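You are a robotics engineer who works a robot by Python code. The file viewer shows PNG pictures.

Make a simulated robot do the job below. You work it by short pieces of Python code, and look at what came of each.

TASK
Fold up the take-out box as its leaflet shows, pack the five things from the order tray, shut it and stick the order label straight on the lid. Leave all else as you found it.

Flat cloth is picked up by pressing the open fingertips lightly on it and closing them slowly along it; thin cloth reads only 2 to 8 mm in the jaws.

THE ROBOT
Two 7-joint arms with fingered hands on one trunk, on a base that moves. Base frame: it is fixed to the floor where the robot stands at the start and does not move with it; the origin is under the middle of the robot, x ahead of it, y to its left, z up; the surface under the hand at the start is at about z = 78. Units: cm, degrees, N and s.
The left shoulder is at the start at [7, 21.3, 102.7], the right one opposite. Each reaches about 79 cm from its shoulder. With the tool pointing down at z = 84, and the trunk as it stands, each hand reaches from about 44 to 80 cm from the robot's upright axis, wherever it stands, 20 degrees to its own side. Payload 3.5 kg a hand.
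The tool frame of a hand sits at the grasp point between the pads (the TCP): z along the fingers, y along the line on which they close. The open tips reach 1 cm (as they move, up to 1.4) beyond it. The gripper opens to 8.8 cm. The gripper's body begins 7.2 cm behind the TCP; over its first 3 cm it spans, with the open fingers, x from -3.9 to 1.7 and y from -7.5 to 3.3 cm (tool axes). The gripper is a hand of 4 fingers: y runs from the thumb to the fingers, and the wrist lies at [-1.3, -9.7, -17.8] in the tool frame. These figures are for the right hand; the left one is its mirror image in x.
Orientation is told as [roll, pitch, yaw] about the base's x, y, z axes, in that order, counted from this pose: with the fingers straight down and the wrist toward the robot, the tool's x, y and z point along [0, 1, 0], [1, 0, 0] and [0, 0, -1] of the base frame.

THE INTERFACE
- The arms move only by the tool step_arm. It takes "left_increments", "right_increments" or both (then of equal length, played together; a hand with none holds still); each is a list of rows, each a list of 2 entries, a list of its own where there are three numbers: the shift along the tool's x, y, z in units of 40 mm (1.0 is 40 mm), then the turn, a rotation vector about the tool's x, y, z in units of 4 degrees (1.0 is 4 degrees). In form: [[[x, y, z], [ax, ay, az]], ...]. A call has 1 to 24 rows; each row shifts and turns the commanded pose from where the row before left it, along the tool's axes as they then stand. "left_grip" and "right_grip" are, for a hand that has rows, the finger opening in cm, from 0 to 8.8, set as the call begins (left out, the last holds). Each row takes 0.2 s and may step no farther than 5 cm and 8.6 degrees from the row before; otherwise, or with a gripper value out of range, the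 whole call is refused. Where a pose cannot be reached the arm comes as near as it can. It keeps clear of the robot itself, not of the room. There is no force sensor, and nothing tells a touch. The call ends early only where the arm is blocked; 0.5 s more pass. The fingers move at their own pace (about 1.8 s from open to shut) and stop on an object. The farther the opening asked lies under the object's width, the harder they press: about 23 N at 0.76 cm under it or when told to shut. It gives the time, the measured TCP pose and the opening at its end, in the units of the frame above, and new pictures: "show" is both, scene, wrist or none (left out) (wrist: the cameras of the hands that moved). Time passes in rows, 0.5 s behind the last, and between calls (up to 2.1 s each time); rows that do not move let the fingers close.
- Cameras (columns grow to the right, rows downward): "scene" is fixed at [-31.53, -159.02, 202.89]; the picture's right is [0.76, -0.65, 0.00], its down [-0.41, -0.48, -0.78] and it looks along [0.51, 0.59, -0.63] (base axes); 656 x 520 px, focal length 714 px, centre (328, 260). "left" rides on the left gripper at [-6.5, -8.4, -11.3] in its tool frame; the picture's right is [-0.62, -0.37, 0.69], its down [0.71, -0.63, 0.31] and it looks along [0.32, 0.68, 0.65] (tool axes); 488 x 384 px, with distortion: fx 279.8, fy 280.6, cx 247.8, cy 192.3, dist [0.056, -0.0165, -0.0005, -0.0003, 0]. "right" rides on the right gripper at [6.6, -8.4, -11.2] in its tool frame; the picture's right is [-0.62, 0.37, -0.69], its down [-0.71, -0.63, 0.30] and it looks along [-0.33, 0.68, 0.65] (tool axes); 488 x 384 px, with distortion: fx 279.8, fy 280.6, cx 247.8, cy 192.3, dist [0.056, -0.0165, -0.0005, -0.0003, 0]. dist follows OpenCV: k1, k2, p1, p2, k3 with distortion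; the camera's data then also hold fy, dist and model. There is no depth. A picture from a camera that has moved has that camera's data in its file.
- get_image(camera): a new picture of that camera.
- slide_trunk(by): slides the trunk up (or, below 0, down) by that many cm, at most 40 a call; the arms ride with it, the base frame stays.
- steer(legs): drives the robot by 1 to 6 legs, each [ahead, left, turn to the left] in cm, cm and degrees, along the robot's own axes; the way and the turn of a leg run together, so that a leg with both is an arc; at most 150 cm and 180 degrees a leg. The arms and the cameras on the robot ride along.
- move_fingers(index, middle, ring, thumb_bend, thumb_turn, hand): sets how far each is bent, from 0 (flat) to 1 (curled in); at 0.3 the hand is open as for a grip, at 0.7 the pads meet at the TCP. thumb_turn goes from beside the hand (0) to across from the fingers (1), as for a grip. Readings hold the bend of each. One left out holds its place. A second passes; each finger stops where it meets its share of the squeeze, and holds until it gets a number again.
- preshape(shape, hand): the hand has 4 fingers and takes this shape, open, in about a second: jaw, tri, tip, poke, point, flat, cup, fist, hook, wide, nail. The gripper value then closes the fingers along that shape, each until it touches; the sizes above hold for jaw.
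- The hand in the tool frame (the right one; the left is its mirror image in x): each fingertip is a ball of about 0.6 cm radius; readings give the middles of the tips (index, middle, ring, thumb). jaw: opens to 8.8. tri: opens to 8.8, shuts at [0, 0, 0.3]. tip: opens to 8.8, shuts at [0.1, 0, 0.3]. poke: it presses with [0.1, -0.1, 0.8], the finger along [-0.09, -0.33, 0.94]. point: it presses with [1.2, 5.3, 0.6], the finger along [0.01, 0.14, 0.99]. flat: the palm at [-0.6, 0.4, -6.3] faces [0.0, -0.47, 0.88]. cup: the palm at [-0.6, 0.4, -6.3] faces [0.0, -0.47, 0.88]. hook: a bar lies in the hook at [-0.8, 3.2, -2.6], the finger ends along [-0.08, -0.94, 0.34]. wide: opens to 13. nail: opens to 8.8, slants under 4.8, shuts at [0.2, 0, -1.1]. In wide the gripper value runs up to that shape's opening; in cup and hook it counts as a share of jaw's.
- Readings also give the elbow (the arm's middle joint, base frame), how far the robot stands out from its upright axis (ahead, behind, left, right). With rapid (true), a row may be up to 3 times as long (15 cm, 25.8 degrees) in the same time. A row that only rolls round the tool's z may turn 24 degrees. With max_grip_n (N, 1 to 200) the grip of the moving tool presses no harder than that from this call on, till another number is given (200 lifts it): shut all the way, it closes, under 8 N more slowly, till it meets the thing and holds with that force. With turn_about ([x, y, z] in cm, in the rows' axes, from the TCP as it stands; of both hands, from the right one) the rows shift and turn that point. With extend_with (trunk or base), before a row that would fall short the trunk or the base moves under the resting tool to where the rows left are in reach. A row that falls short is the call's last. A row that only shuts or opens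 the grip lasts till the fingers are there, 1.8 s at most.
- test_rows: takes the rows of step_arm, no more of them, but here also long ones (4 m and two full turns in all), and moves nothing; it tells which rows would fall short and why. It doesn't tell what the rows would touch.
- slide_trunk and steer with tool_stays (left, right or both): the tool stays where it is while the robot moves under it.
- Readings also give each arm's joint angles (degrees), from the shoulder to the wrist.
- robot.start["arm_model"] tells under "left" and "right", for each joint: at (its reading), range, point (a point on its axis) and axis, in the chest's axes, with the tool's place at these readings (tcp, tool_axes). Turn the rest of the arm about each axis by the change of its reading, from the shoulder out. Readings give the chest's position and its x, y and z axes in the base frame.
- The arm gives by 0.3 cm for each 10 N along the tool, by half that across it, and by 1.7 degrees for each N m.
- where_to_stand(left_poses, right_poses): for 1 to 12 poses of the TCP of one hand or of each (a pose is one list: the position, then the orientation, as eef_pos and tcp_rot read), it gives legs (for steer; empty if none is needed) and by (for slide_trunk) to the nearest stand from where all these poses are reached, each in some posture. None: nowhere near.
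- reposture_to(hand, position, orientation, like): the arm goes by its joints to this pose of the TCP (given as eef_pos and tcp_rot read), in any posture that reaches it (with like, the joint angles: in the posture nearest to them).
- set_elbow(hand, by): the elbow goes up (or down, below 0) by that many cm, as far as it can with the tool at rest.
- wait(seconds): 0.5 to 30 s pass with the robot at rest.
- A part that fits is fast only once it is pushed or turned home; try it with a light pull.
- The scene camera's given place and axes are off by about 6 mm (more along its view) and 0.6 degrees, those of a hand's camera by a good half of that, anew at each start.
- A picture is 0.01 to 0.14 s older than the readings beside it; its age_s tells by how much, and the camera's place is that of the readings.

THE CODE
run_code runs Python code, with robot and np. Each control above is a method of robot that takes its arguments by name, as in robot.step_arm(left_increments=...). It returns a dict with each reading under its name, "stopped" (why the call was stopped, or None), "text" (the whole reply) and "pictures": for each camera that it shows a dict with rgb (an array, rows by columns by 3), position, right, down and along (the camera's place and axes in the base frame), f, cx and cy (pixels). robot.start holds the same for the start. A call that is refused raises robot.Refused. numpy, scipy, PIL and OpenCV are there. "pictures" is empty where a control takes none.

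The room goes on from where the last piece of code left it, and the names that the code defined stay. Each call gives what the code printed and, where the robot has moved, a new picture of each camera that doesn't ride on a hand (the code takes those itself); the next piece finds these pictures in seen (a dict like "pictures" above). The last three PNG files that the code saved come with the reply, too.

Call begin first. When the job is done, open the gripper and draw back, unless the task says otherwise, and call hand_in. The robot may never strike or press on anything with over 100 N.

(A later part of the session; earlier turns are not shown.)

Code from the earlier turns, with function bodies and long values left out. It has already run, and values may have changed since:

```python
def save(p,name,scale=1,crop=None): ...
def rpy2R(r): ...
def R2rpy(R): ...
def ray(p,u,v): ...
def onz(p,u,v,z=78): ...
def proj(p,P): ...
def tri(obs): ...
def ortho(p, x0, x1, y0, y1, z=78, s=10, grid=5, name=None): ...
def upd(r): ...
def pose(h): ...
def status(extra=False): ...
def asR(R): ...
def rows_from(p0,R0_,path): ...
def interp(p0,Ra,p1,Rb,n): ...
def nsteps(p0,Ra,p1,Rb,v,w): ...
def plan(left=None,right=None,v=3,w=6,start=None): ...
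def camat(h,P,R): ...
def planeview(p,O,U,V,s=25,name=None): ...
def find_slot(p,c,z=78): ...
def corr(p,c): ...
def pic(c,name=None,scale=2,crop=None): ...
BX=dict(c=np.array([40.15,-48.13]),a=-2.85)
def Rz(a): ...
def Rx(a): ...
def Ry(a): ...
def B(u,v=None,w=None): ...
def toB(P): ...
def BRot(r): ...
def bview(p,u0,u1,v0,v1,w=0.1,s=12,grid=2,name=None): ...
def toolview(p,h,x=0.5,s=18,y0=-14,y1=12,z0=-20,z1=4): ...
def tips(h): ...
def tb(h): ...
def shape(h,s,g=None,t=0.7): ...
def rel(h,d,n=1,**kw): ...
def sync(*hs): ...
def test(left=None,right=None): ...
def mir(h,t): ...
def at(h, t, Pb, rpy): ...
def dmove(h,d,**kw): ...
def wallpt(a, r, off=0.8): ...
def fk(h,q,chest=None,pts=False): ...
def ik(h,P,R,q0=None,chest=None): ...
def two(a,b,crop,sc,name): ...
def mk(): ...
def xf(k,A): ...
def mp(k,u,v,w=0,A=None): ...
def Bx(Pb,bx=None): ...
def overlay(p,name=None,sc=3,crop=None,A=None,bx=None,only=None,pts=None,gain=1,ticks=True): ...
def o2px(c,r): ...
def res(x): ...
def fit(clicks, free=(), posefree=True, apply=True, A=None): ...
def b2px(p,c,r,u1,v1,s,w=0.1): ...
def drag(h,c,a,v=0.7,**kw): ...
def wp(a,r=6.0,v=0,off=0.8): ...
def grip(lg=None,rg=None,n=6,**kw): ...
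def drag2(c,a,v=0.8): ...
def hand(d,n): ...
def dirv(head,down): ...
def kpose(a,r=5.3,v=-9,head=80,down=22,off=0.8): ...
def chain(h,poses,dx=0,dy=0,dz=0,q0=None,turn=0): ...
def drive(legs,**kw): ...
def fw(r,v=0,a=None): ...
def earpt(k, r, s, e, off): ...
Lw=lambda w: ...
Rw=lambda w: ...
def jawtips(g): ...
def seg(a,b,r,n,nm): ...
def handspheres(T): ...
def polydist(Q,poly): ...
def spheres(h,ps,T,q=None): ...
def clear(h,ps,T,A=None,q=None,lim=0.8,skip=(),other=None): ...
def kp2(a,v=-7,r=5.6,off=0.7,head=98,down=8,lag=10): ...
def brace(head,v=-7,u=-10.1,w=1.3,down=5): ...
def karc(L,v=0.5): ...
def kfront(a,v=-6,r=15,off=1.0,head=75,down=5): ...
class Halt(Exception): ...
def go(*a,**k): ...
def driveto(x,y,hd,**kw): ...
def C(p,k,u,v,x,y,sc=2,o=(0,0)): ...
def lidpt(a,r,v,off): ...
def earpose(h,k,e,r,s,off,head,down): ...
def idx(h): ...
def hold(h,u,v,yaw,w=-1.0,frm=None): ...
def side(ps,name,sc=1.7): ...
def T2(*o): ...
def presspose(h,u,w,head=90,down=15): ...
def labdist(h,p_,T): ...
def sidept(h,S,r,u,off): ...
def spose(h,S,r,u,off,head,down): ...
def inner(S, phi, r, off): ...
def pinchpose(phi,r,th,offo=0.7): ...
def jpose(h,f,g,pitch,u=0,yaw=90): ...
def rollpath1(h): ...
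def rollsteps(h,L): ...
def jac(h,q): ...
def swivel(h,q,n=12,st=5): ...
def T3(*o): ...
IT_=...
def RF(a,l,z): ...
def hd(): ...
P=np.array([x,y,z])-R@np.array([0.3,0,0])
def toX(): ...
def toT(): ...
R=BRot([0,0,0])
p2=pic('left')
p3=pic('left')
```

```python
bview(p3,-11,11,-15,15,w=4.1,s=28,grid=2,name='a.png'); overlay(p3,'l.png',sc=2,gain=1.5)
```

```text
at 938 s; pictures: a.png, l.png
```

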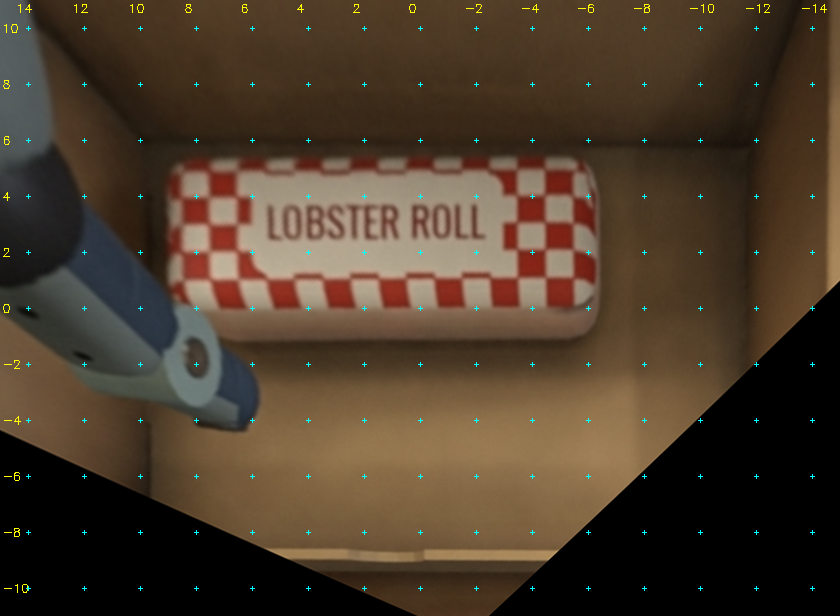

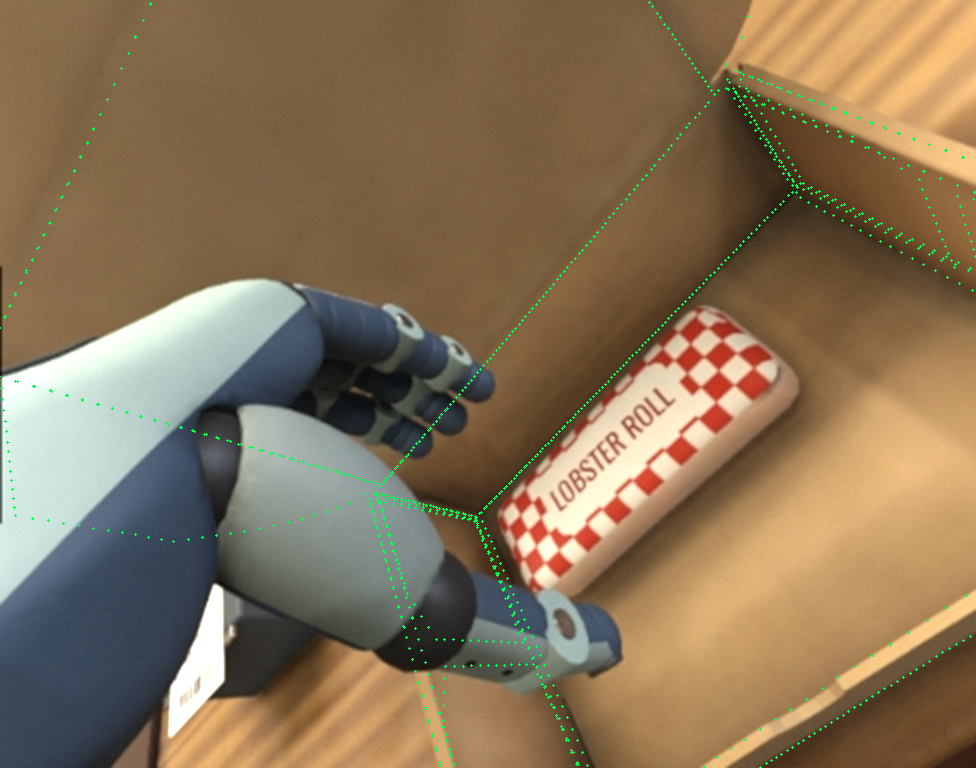

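```python
grip(lg=0.5,n=6,max_grip_n=30)
go(left=[(B(-3.4,0.4,8),R),(B(-3.2,0.4,2.2),R)],v=1.0,touch=True)
p1=pic('left')
go(left=(B(0.6,0.4,2.2),R),v=0.3,touch=True)
p2=pic('left')
go(left=[(B(-1.5,0.4,3),R),(B(-3,0.8,15),R)],v=1.2)
p3=pic('left'); side([p1,p2],'l.png'); bview(p3,-11,11,-15,15,w=4.1,s=28,grid=2,name='a.png')
```

```text
open 0.46 2.13 None
left B [-3.11  0.51  2.16] [-0.1 -0.1 -0. ] err [ 0.09  0.11 -0.04] 0.1 op 0.41 J [121, 15, 50, 113, 52, 21, 3]
left B [0.55 0.41 2.32] [-0.1 -0.3  0.2] err [-0.05  0.01  0.12] 0.4 op 0.4 J [118, 14, 49, 104, 50, 18, -3]
left B [-3.05  0.88 14.9 ] [-0.2 -0.2  0.2] err [-0.05  0.08 -0.1 ] 0.3 op 0.4 J [136, 20, 58, 112, 60, 3, 0]
at 950 s; pictures: scene, l.png, a.png
```

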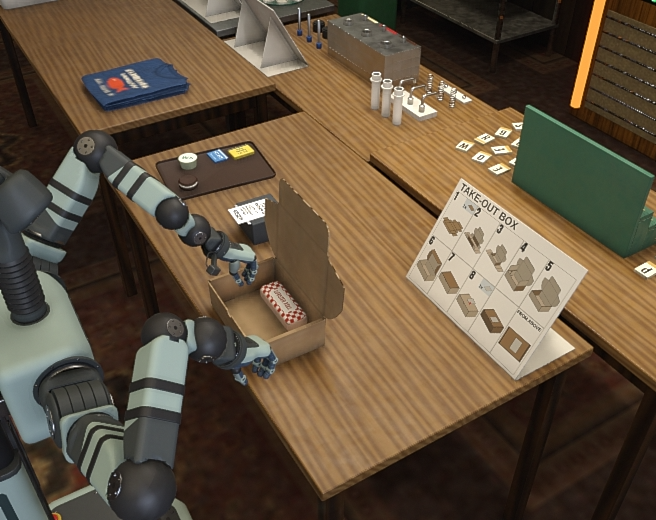

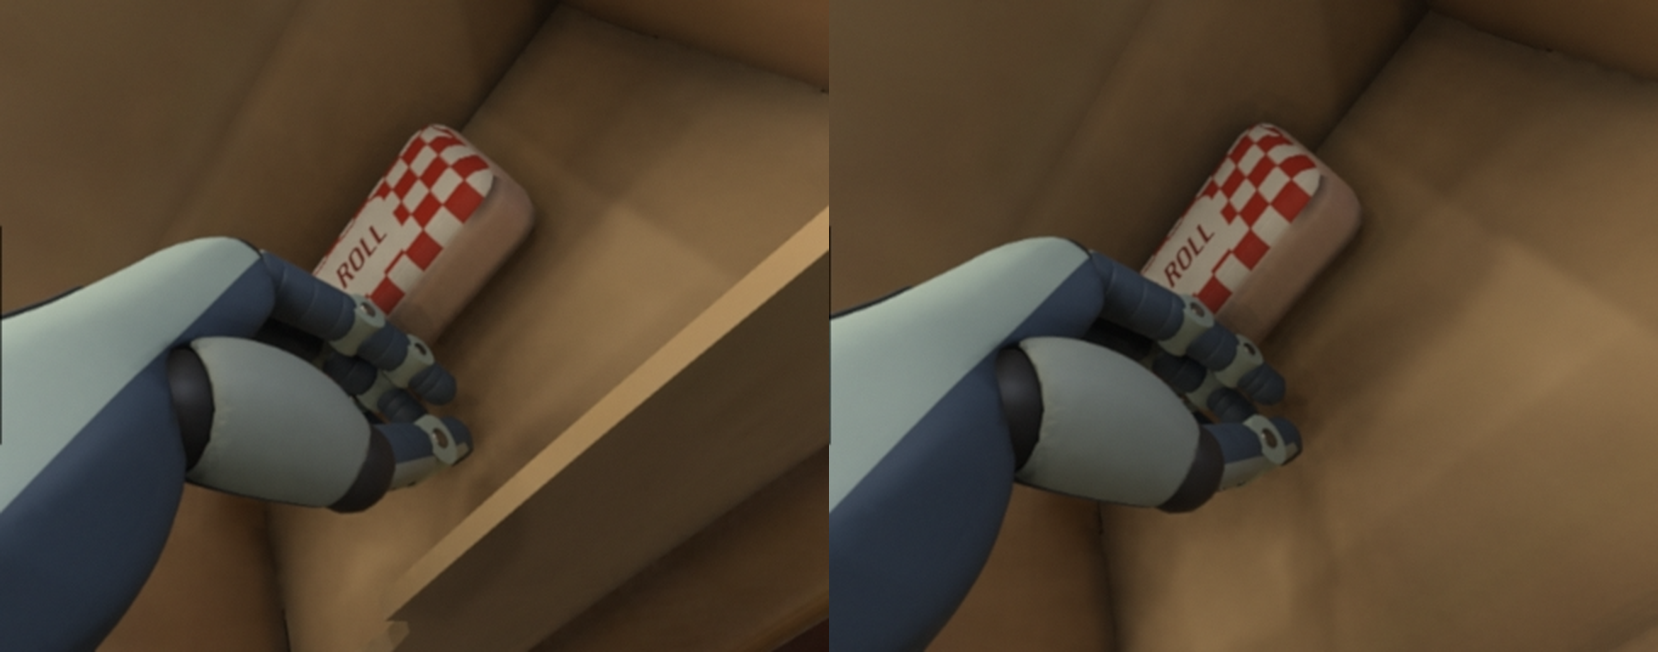

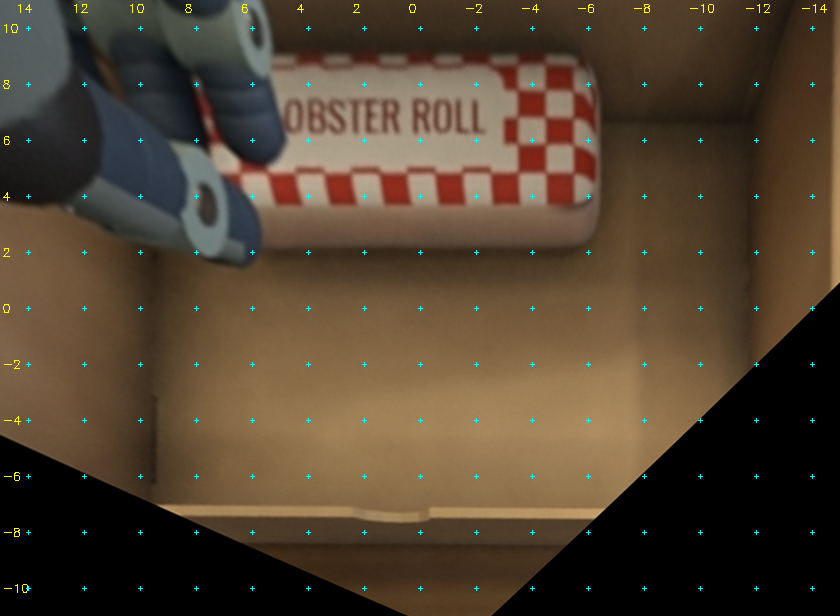

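```python
BX['c']=B(1.15,-0.3,0)[:2]
overlay(p3,'l.png',sc=2,gain=1.5)
go(left=(RF(46,14,97),[0,0,hd()-10]),v=2)
shape('left','tri',8.8)
toT()
x,y,z,yw=IT_['pie']; yw=-50
R=rpy2R([0,0,yw]); P=np.array([x,y,z])
print(test(left=[(P+[0,0,10],R),(P,R)]))
go(left=(P+[0,0,7],R),v=2)
p1=pic('left','a.png',2); print(tips('left')-pose('left')[0])
ortho(p1,48,70,2,28,z=81.4,s=30,grid=2,name='b.png')
```

```text
left B [-9.24  6.08 18.74] [  0.1  -0.1 -10.2] err [-0.02 -0.05  0.04] 0.3 op 0.4 J [147, 36, 58, 126, 59, -2, -12]
[-7.42, -1.26, -10.6] None
[6.82, 2.06, -32.2] None
every row is in reach
True
left B [ 6.38 67.47  8.74] [ -0.1  -0.3 -40. ] err [ 0.12  0.37 -0.16] 0.3 op 8.68 J [143, 103, 63, 133, 79, 1, -74]
[[ 2.7  -4.3  -0.19]
 [ 3.78 -3.4  -0.33]
 [ 1.2   1.84  4.75]
 [-3.19  3.9  -0.05]]
at 962 s; pictures: scene, l.png, a.png, b.png
```

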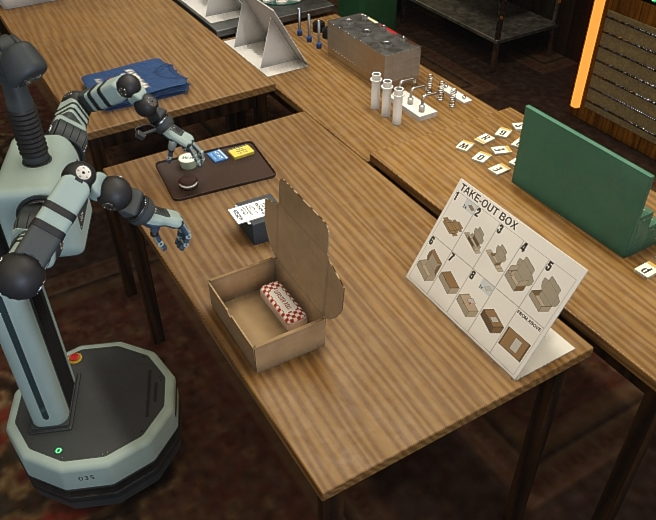

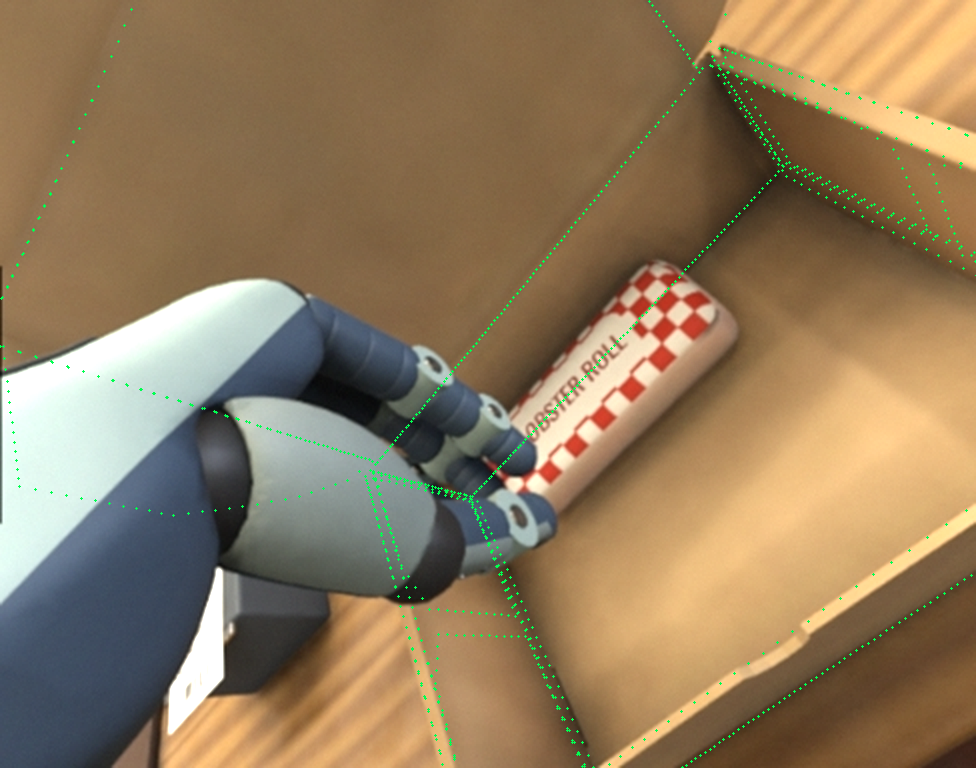

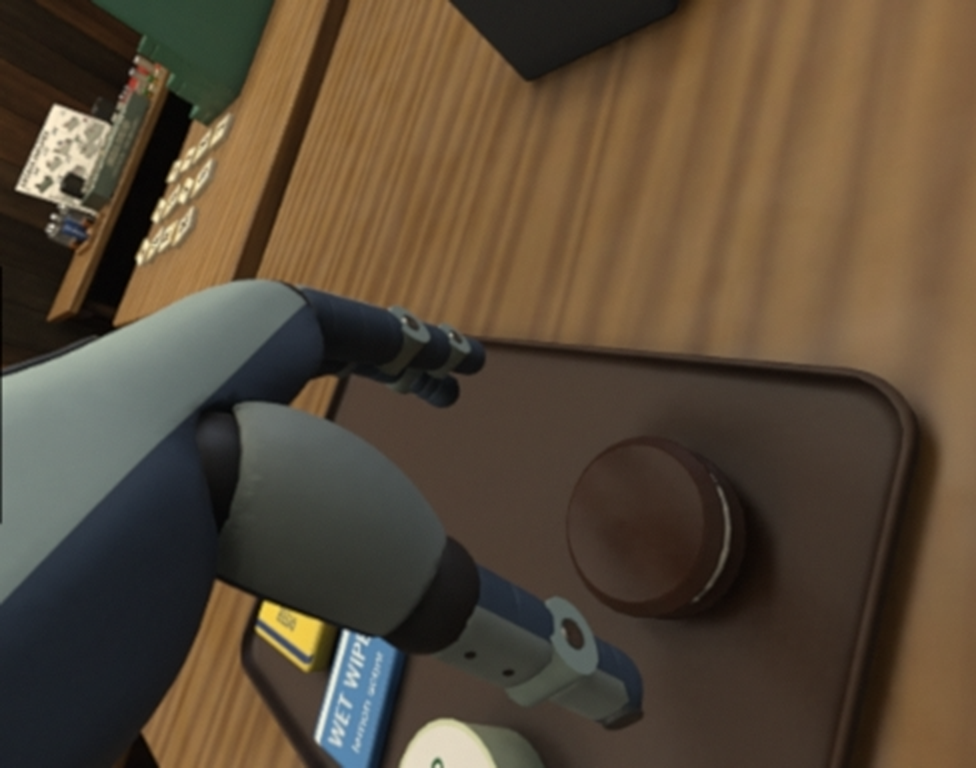

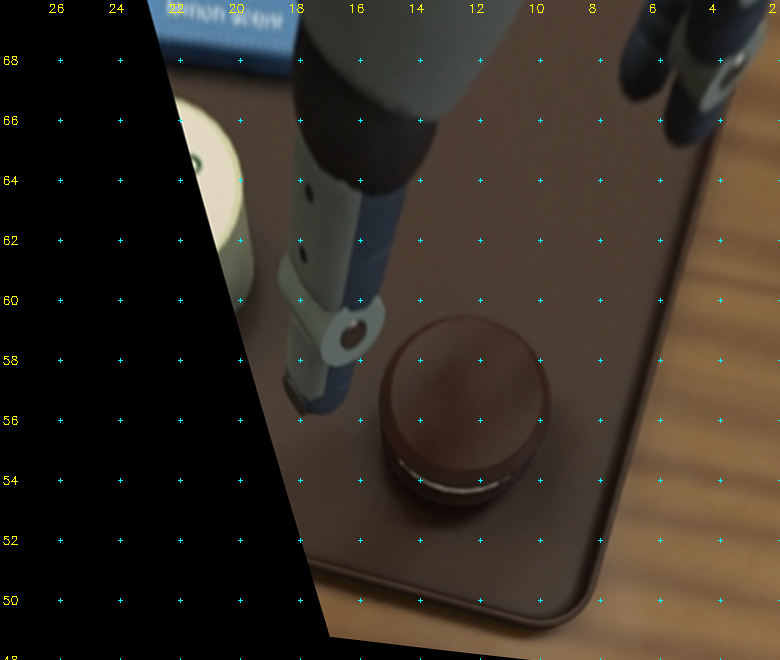

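```python
P=np.array([56.8,12.4,80.35])
go(left=(P,R),v=0.7,touch=True)
grip(lg=0,n=8,max_grip_n=5)
print(tips('left'))
p1=pic('left')
go(left=(P+[0,0,3],R),v=0.5)
go(left=(P+[0,0,14],R),v=1.5)
p2=pic('left'); side([p1,p2],'l.png')
```

```text
left B [ 6.08 66.91  1.92] [ -0.1  -0.2 -39.9] err [-0.1  -0.08 -0.13] 0.2 op 8.68 J [133, 106, 54, 132, 65, 11, -82]
open 4.48 2.13 None
[[57.72 10.14 79.97]
 [59.04 11.03 79.9 ]
 [58.1  14.01 85.51]
 [54.64 14.94 79.9 ]]
left B [ 6.17 66.93  4.89] [ -0.1  -0.2 -39.9] err [-0.01 -0.05 -0.16] 0.2 op 4.23 J [135, 104, 60, 134, 71, 7, -77]
left B [ 6.11 66.8  16.06] [ -0.1  -0.2 -39.9] err [-0.07 -0.18  0.01] 0.2 op 4.2 J [120, 95, 97, 132, 84, -9, -66]
at 972 s; pictures: scene, l.png
```

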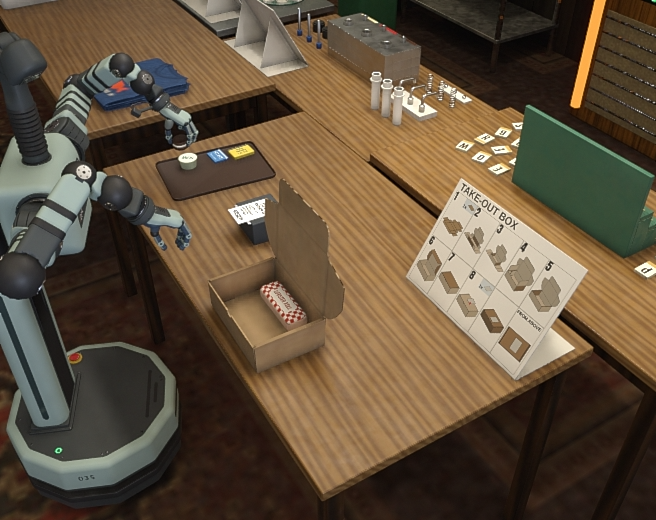

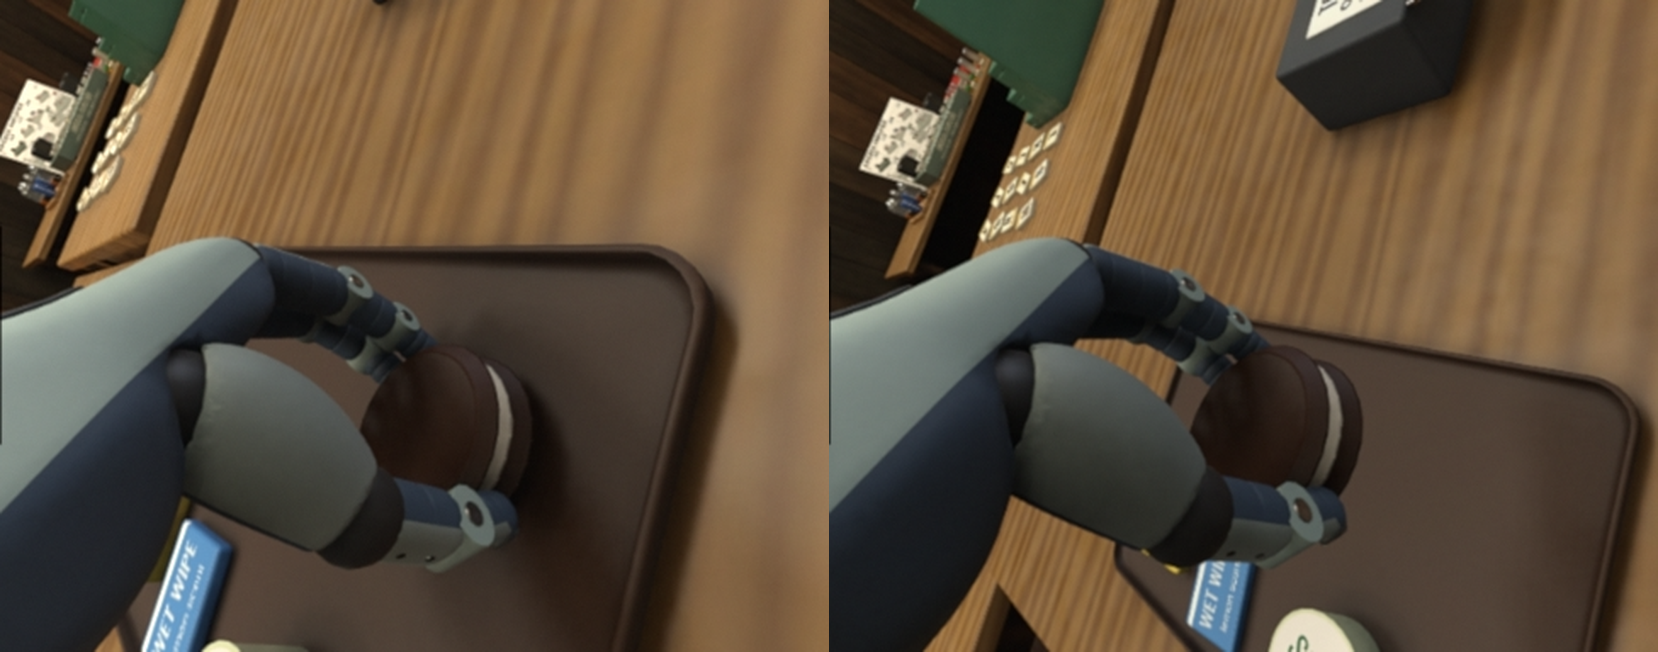

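```python
go(left=(RF(47,12,96),[0,0,hd()-10]),v=2,w=6)
toX()
R=BRot([0,0,0])
go(left=(B(-1.6,0.2,12),R),v=1.5)
p0=pic('left')
go(left=(B(-1.6,0.2,3.5),R),v=1.0,touch=True)
go(left=(B(-1.6,0.2,1.8),R),v=0.3,touch=True)
p1=pic('left'); side([p0,p1],'l.png')
```

```text
left B [ 7.07 41.41 17.5 ] [ -0.1  -0.1 -32.3] err [ 0.26 -0.07 -0.2 ] 0.2 op 4.19 J [130, 38, 74, 122, 71, 4, -15]
[-8.97, -8.32, -9.7] None
[-15.38, -51.12, -9.9] None
left B [-1.58  0.09 11.96] [-0.1  0.2  0.2] err [ 0.02 -0.11 -0.04] 0.3 op 4.19 J [124, 22, 66, 108, 67, 10, -5]
left B [-1.69  0.08  3.44] [-0.   0.1  0.1] err [-0.09 -0.12 -0.06] 0.1 op 4.19 J [114, 20, 61, 108, 61, 21, -4]
left B [-1.57  0.26  1.98] [-0.2 -0.1  0.1] err [0.03 0.06 0.18] 0.2 op 4.15 J [113, 20, 60, 108, 60, 24, -4]
at 987 s; pictures: scene, l.png
```

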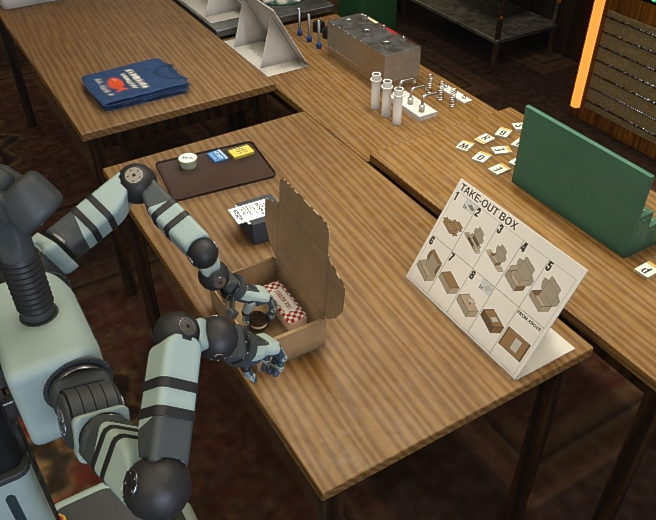

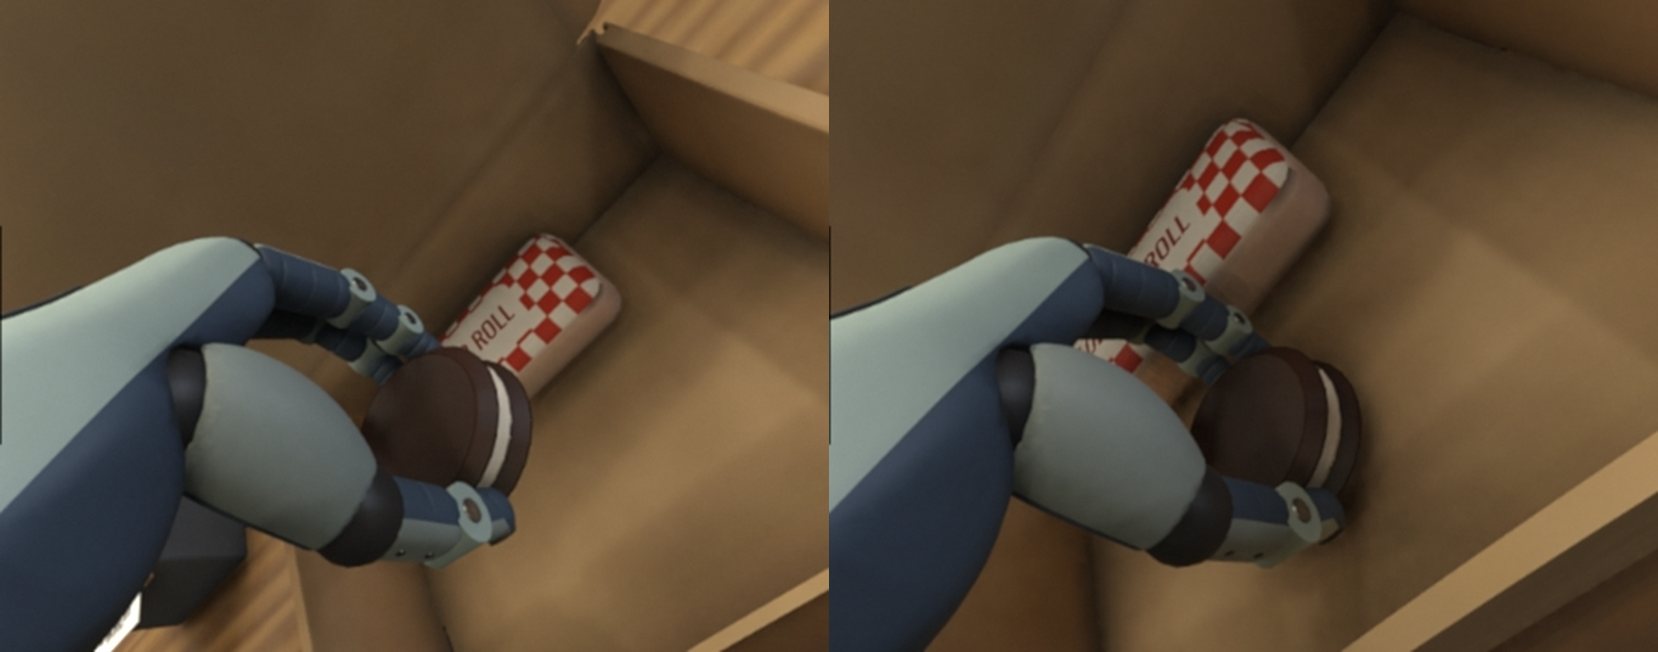

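```python
go(left=(B(-2.1,0.2,1.9),R),v=0.15,lg=6.6)
grip(lg=6.6,n=3)
go(left=(B(-2.1,0.2,6.5),R),v=0.6,touch=True)
go(left=(B(-3,0.8,15),R),v=1.5)
p3=pic('left'); bview(p3,-11,11,-15,15,w=3,s=24,grid=2,name='a.png')
go(left=(RF(47,12,96),[0,0,hd()-10]),v=2,lg=8.8)
toT()
x,y,z,yw=IT_['slaw']; yw=-60
R=rpy2R([0,0,yw]); P=np.array([x,y,z])
print(test(left=[(P+[0,0,10],R),(P,R)]), chain('left',[(P+[0,0,10],R),(P,R)]))
```

```text
left B [-2.29  0.14  1.89] [-0.2 -0.1  0.1] err [-0.19 -0.06 -0.01] 0.2 op 7.13 J [113, 20, 60, 110, 60, 24, -3]
open 6.88 2.13 None
left B [-2.16  0.02  6.66] [-0.2  0.   0.1] err [-0.06 -0.18  0.16] 0.2 op 6.88 J [118, 21, 63, 110, 64, 18, -3]
left B [-2.95  0.72 15.09] [-0.2 -0.1  0.1] err [ 0.05 -0.08  0.09] 0.2 op 6.88 J [128, 24, 69, 111, 70, 6, -4]
left B [-6.81  3.9  17.86] [ 0.1 -0.2 -9.9] err [ 0.08 -0.07  0.16] 0.2 op 8.59 J [134, 36, 71, 122, 68, 2, -14]
[-8.22, -2.94, -9.4] None
[7.68, 2.41, -32.5] None
every row is in reach
True [([101, 101, 104, 103, 80, -18, -110], np.float64(0.0), 4), ([94, 105, 86, 105, 57, -15, -113], np.float64(0.0), 27)]
at 1000 s; pictures: scene, a.png
```

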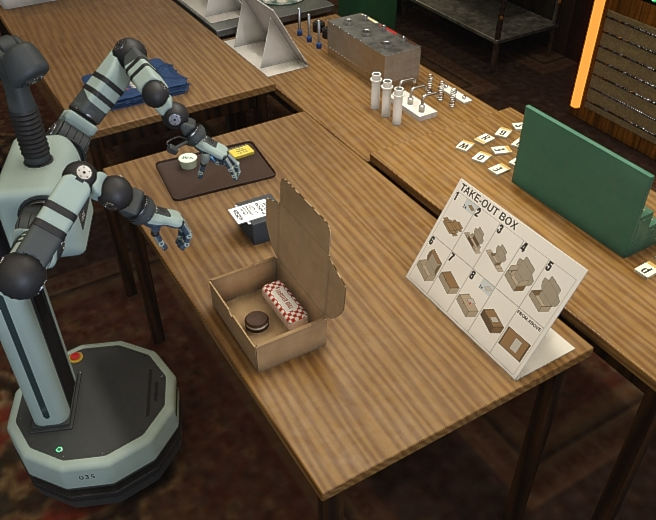

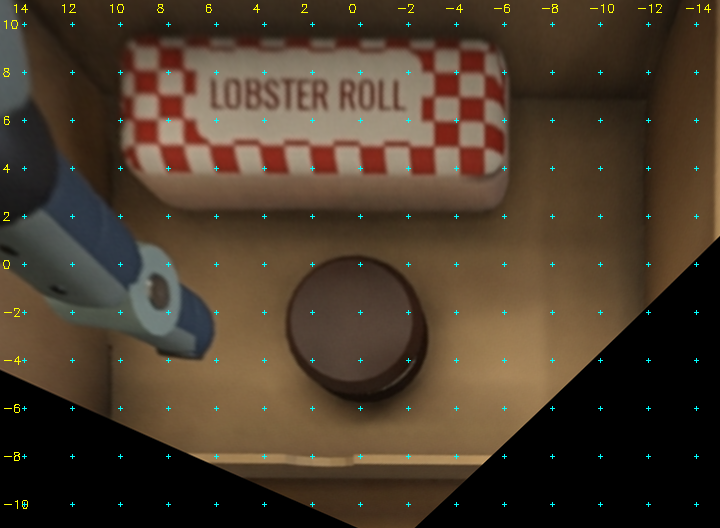

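```python
BX['c']=B(0.4,-0.1,0)[:2]
go(left=(P+[0,0,7],R),v=2)
p1=pic('left','a.png',2)
ortho(p1,54,76,10,34,z=81.9,s=30,grid=2,name='b.png')
```

```text
left B [10.45 78.68  9.27] [  0.   -0.2 -49.9] err [ 0.05  0.07 -0.03] 0.2 op 8.59 J [127, 104, 78, 104, 81, -13, -113]
at 1005 s; pictures: scene, a.png, b.png
```

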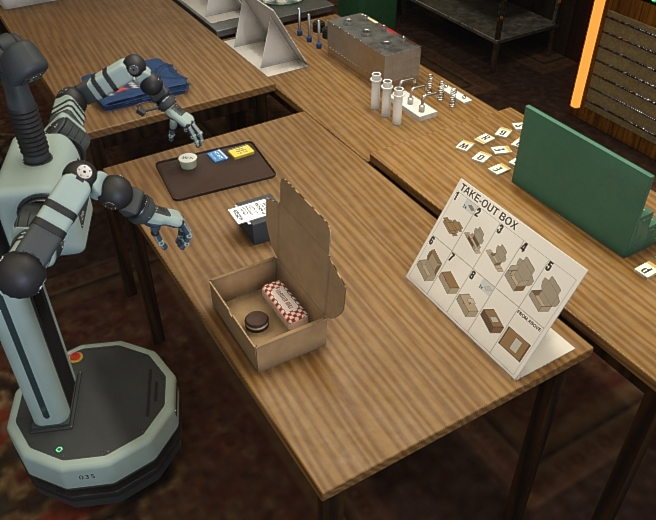

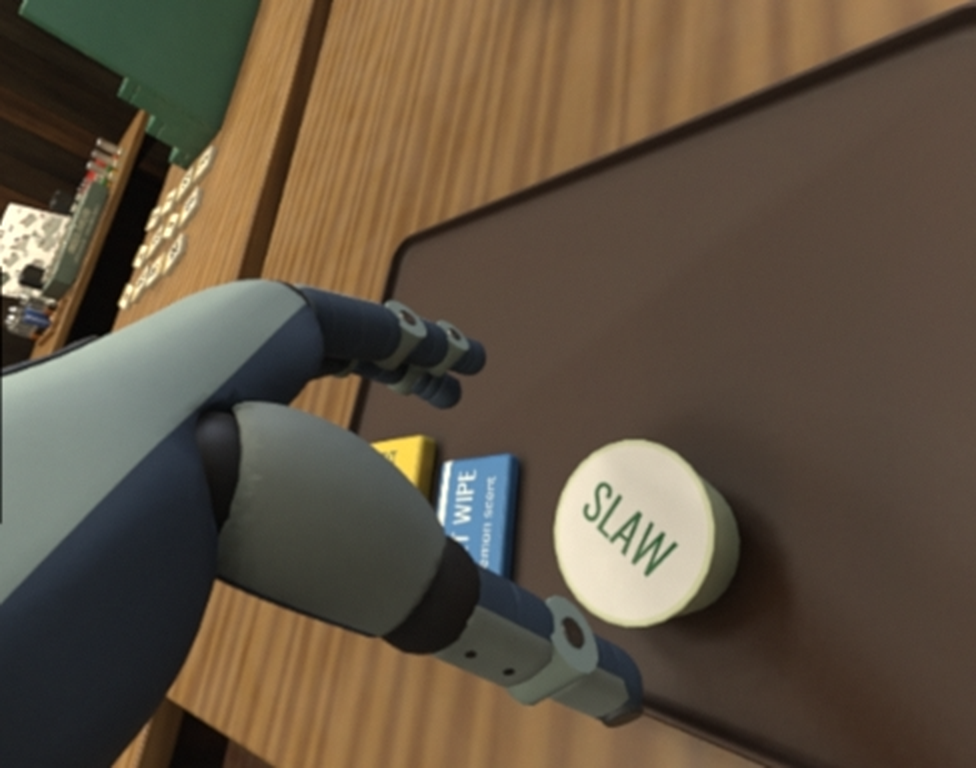

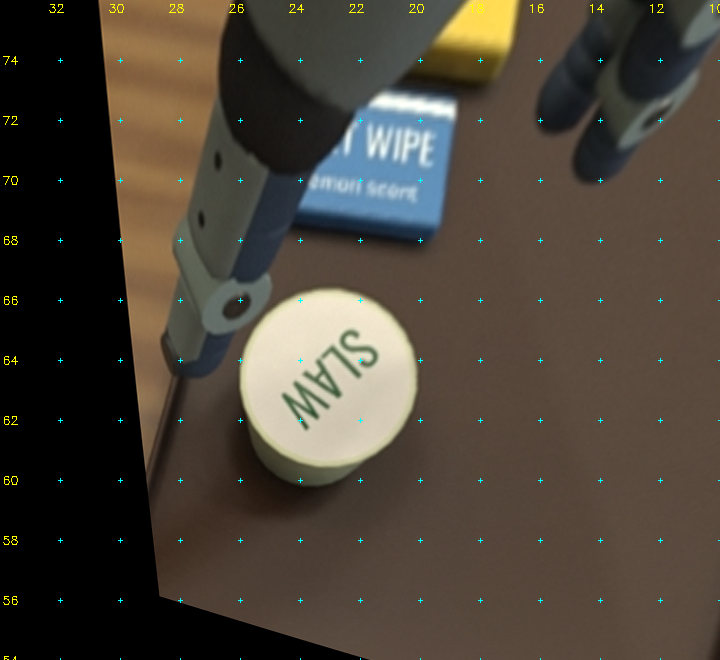

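```python
P=np.array([63.45,22.95,80.85])
go(left=(P,R),v=0.7,touch=True)
z0=pose('left')[0][2]
grip(lg=0,n=8,max_grip_n=6)
print(tips('left'))
p1=pic('left')
go(left=(P+[0,0,3],R),v=0.5)
go(left=(P+[-2,-3,11],R),v=1.5)
p2=pic('left'); side([p1,p2],'l.png')
```

```text
left B [10.42 78.59  2.53] [ -0.1   0.1 -50.1] err [-0.07 -0.04 -0.02] 0.2 op 8.59 J [119, 106, 69, 104, 66, -12, -116]
open 5.01 2.13 None
[[64.19 20.06 80.38]
 [65.55 20.61 80.61]
 [64.9  24.5  86.19]
 [61.7  25.75 80.57]]
left B [10.59 78.62  5.45] [ -0.1   0.  -50.1] err [ 0.09 -0.01 -0.1 ] 0.1 op 5.05 J [120, 105, 74, 104, 72, -13, -115]
left B [ 9.21 75.5  13.6 ] [ -0.1   0.1 -50.1] err [0.16 0.17 0.05] 0.2 op 5.05 J [113, 100, 97, 111, 82, -16, -102]
at 1013 s; pictures: scene, l.png
```

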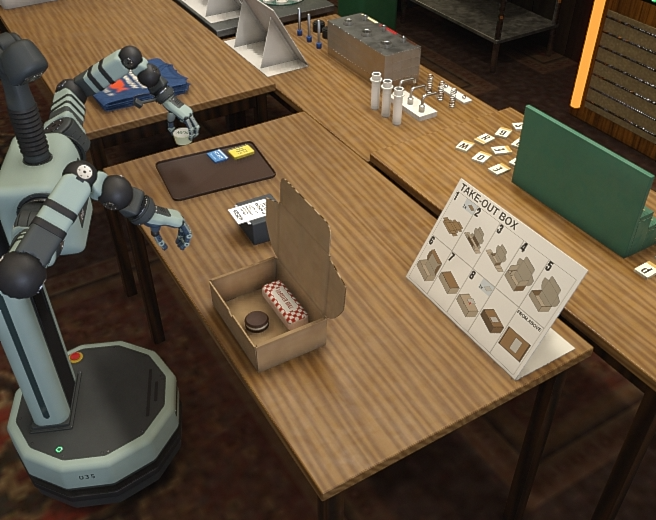

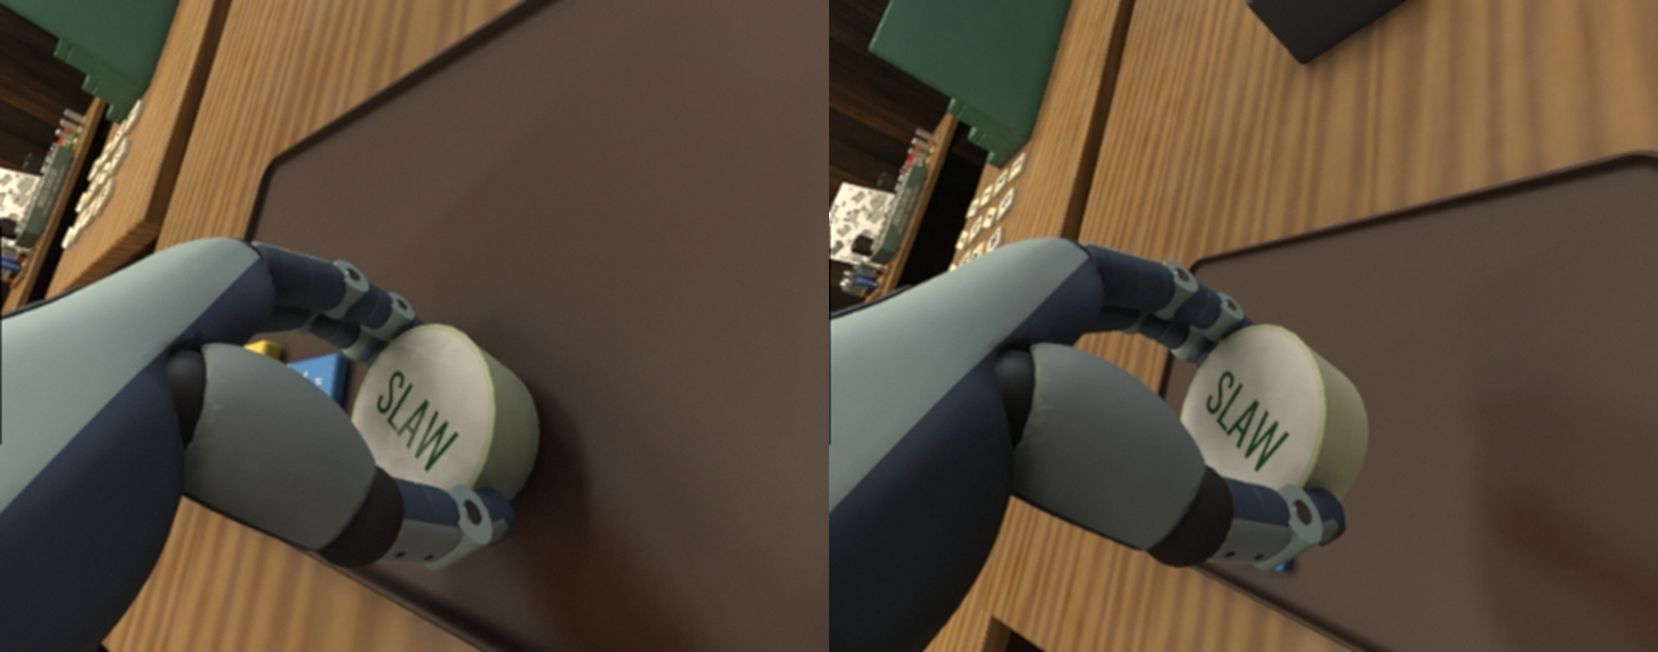

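```python
go(left=(RF(47,12,96),[0,0,hd()-10]),v=2,w=6)
toX()
R=BRot([0,0,0])
go(left=(B(-2.3,7.0,12),R),v=1.5)
p0=pic('left')
overlay(p0,'a.png',sc=2,gain=1.4)
go(left=(B(-2.3,7.0,7),R),v=1.0,touch=True)
p1=pic('left');  bview(p1,-11,11,-15,15,w=3,s=24,grid=2,name='b.png')
```

```text
left B [ 6.91 41.59 17.65] [ -0.   -0.2 -32.8] err [-0.25 -0.22 -0.05] 0.4 op 4.96 J [132, 37, 73, 122, 69, 3, -16]
[-8.89, -8.12, -9.6] None
[-15.47, -51.04, -9.3] None
left B [-2.12  7.14 11.97] [-0.3  0.  -0. ] err [ 0.18  0.14 -0.03] 0.3 op 5.08 J [124, 35, 65, 112, 66, 12, -15]
left B [-2.1   7.04  7.09] [-0.3  0.  -0.1] err [0.2  0.04 0.09] 0.3 op 5.08 J [118, 34, 63, 113, 62, 19, -14]
at 1027 s; pictures: scene, a.png, b.png
```

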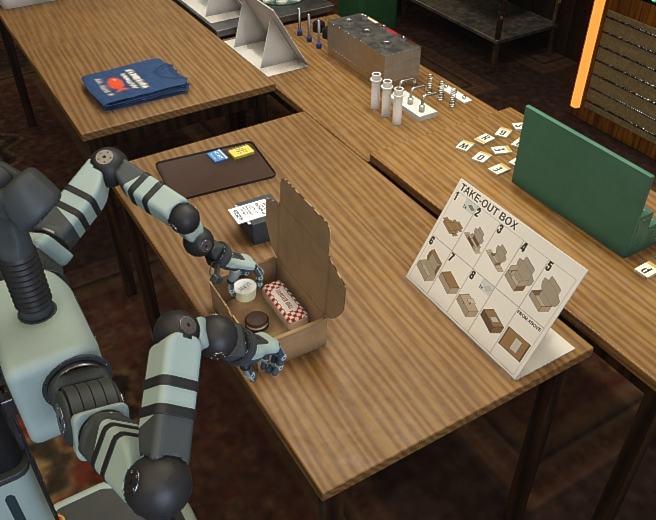

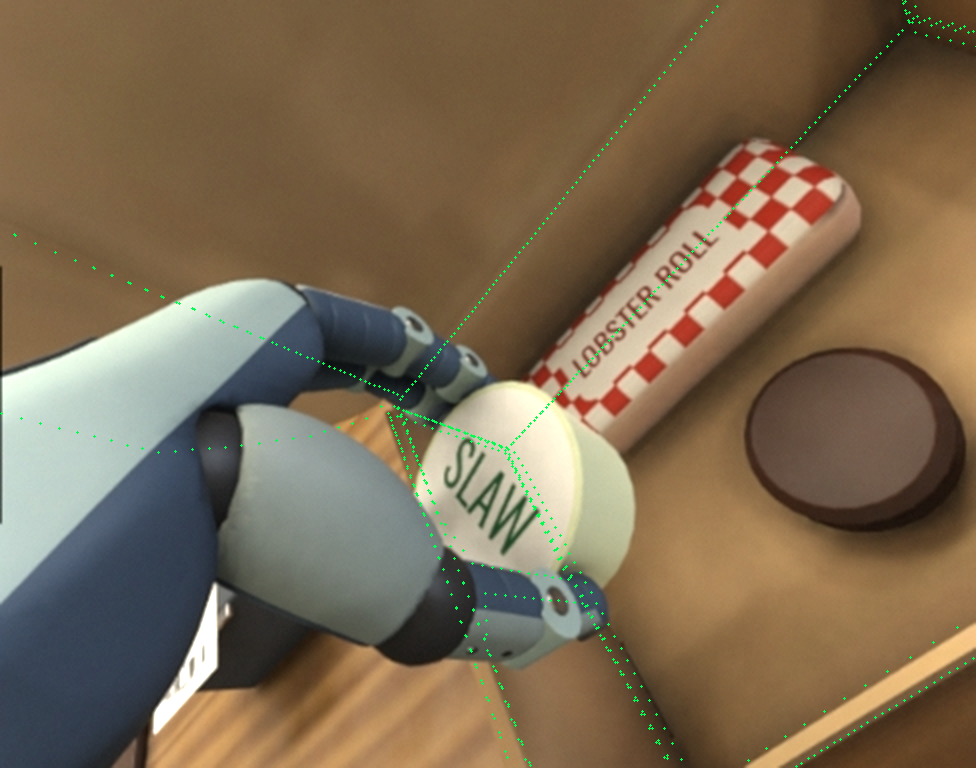

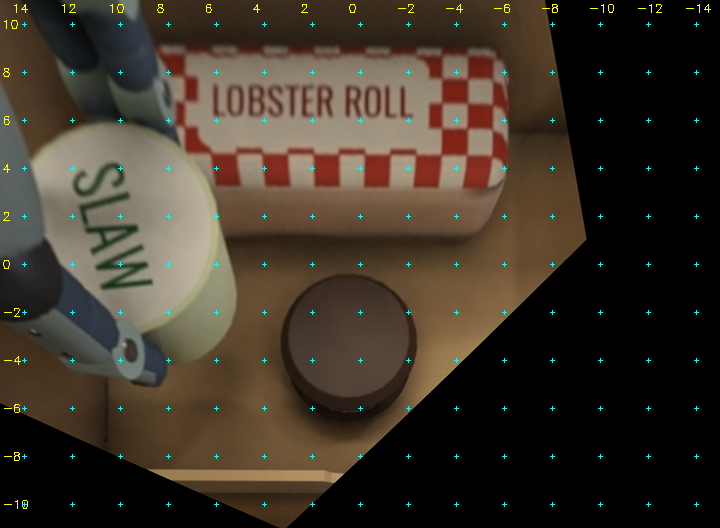

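```python
go(left=(B(-2.6,7.0,3.8),R),v=0.8,touch=True)
go(left=(B(-2.6,7.0,2.45),R),v=0.3,touch=True)
grip(lg=6.5,n=4)
go(left=(B(-2.7,7.0,7),R),v=0.6,touch=True)
go(left=(B(-3,2,15),R),v=1.5)
p3=pic('left'); bview(p3,-11,11,-15,15,w=3,s=24,grid=2,name='a.png')
go(left=(RF(47,12,96),[0,0,hd()-10]),v=2)
shape('left','jaw',7.0)
toT()
x,y,z,yw=IT_['crack']
R=rpy2R([0,0,yw]); P=np.array([x,y,z])
print(test(left=[(P+[0,0,8],R),(P,R)]), chain('left',[(P+[0,0,8],R),(P,R)]))
```

```text
left B [-2.72  7.03  3.8 ] [-0.3  0.  -0.1] err [-0.12  0.03  0.  ] 0.3 op 5.08 J [114, 34, 61, 114, 59, 24, -14]
left B [-2.68  6.94  2.52] [-0.3 -0.1 -0. ] err [-0.08 -0.06  0.07] 0.3 op 5.08 J [112, 34, 60, 114, 58, 26, -15]
open 6.59 2.13 None
left B [-2.77  7.    6.99] [-0.3  0.  -0. ] err [-0.07 -0.   -0.01] 0.3 op 6.59 J [118, 35, 63, 115, 62, 20, -13]
left B [-3.12  2.31 14.99] [-0.2  0.  -0. ] err [-0.12  0.31 -0.01] 0.2 op 6.59 J [126, 26, 70, 111, 71, 8, -7]
left B [-7.63  4.83 17.65] [ 0.1  0.  -9.6] err [-0.11  0.2  -0.05] 0.3 op 6.59 J [132, 38, 72, 123, 70, 3, -14]
[-7.72, -1.11, -10.4] None
[7.8, 1.96, -31.9] None
left hand would fall short: row 1, 2 (row 1: the arm is stretched; short by 0.6 cm and 1.0 degrees; no clear posture reaches the last pose from here; it does with the base 10.0 cm ahead and 0.0 to the left; it does with the tool turned by [18.0, -24.0, 0.0] degrees about the base axes; with extend_with the robot looks for a place from which the rows are in reach)
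False [([97, 46, 31, 12, 0, -94, -104], np.float64(0.4), 10), ([86, 46, 38, 11, 0, -88, -109], np.float64(0.8), 9)]
at 1047 s; pictures: scene, a.png
```

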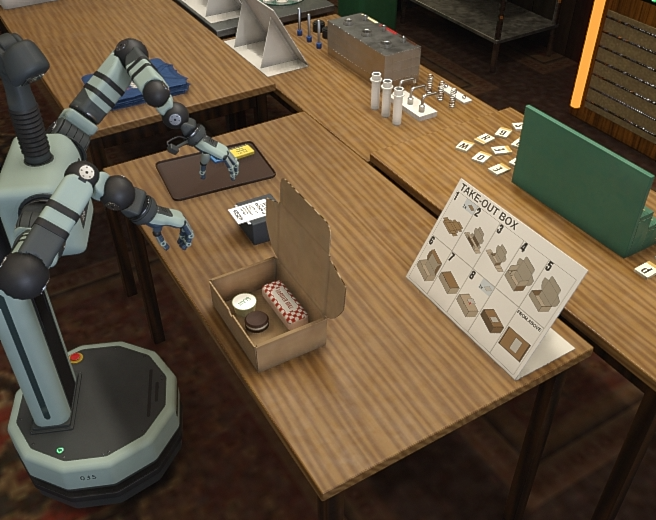

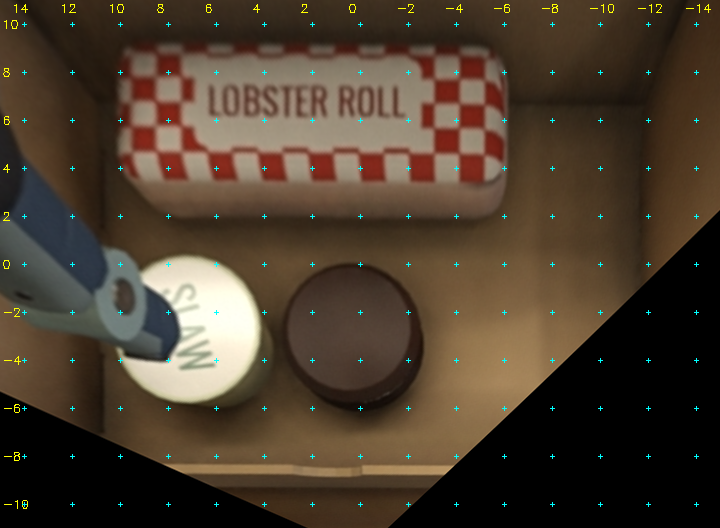

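```python
driveto(10.5,5.5,-33); sync()
print(test(left=[(P+[0,0,8],R),(P,R)]))
for n,(u,v,w,yw,g) in dict(a=(-2.6,-6.9,1.1,0,6.2),b=(-2,-7.0,1.1,-90,6.2),c=(-2.6,-6.9,1.1,-10,6.2)).items():
    print(n,clear('left',(B(u,v,w),BRot([0,0,yw])),jawtips(g),lim=1.5,skip=('floor','table')))
go(left=(P+[0,0,6],R),v=2)
p1=pic('left','a.png',2)
ortho(p1,66,90,8,30,z=80.1,s=30,grid=2,name='b.png')
```

```text
[10.18, 5.43, -33.1] None
every row is in reach
True
a 
b eFR/f0:0.6 eFR/f1:0.6 eFR/f2:0.8 eKR/f2:0.5 eKR/f1:1.5 SR/f2:0.7 SR/f0:0.9 SR/f1:0.9 IR/f2:0 IR/f0:0.2 IR/f1:0.2 IR/tip0:1.3 IR/tip1:1.3 IR/tip2:1.3
c 
left B [28.31 76.46  7.15] [ -0.1   0.  -87.1] err [ 0.02 -0.08  0.05] 0.1 op 7.25 J [110, 48, 33, 36, 44, -76, -140]
at 1054 s; pictures: scene, a.png, b.png
```

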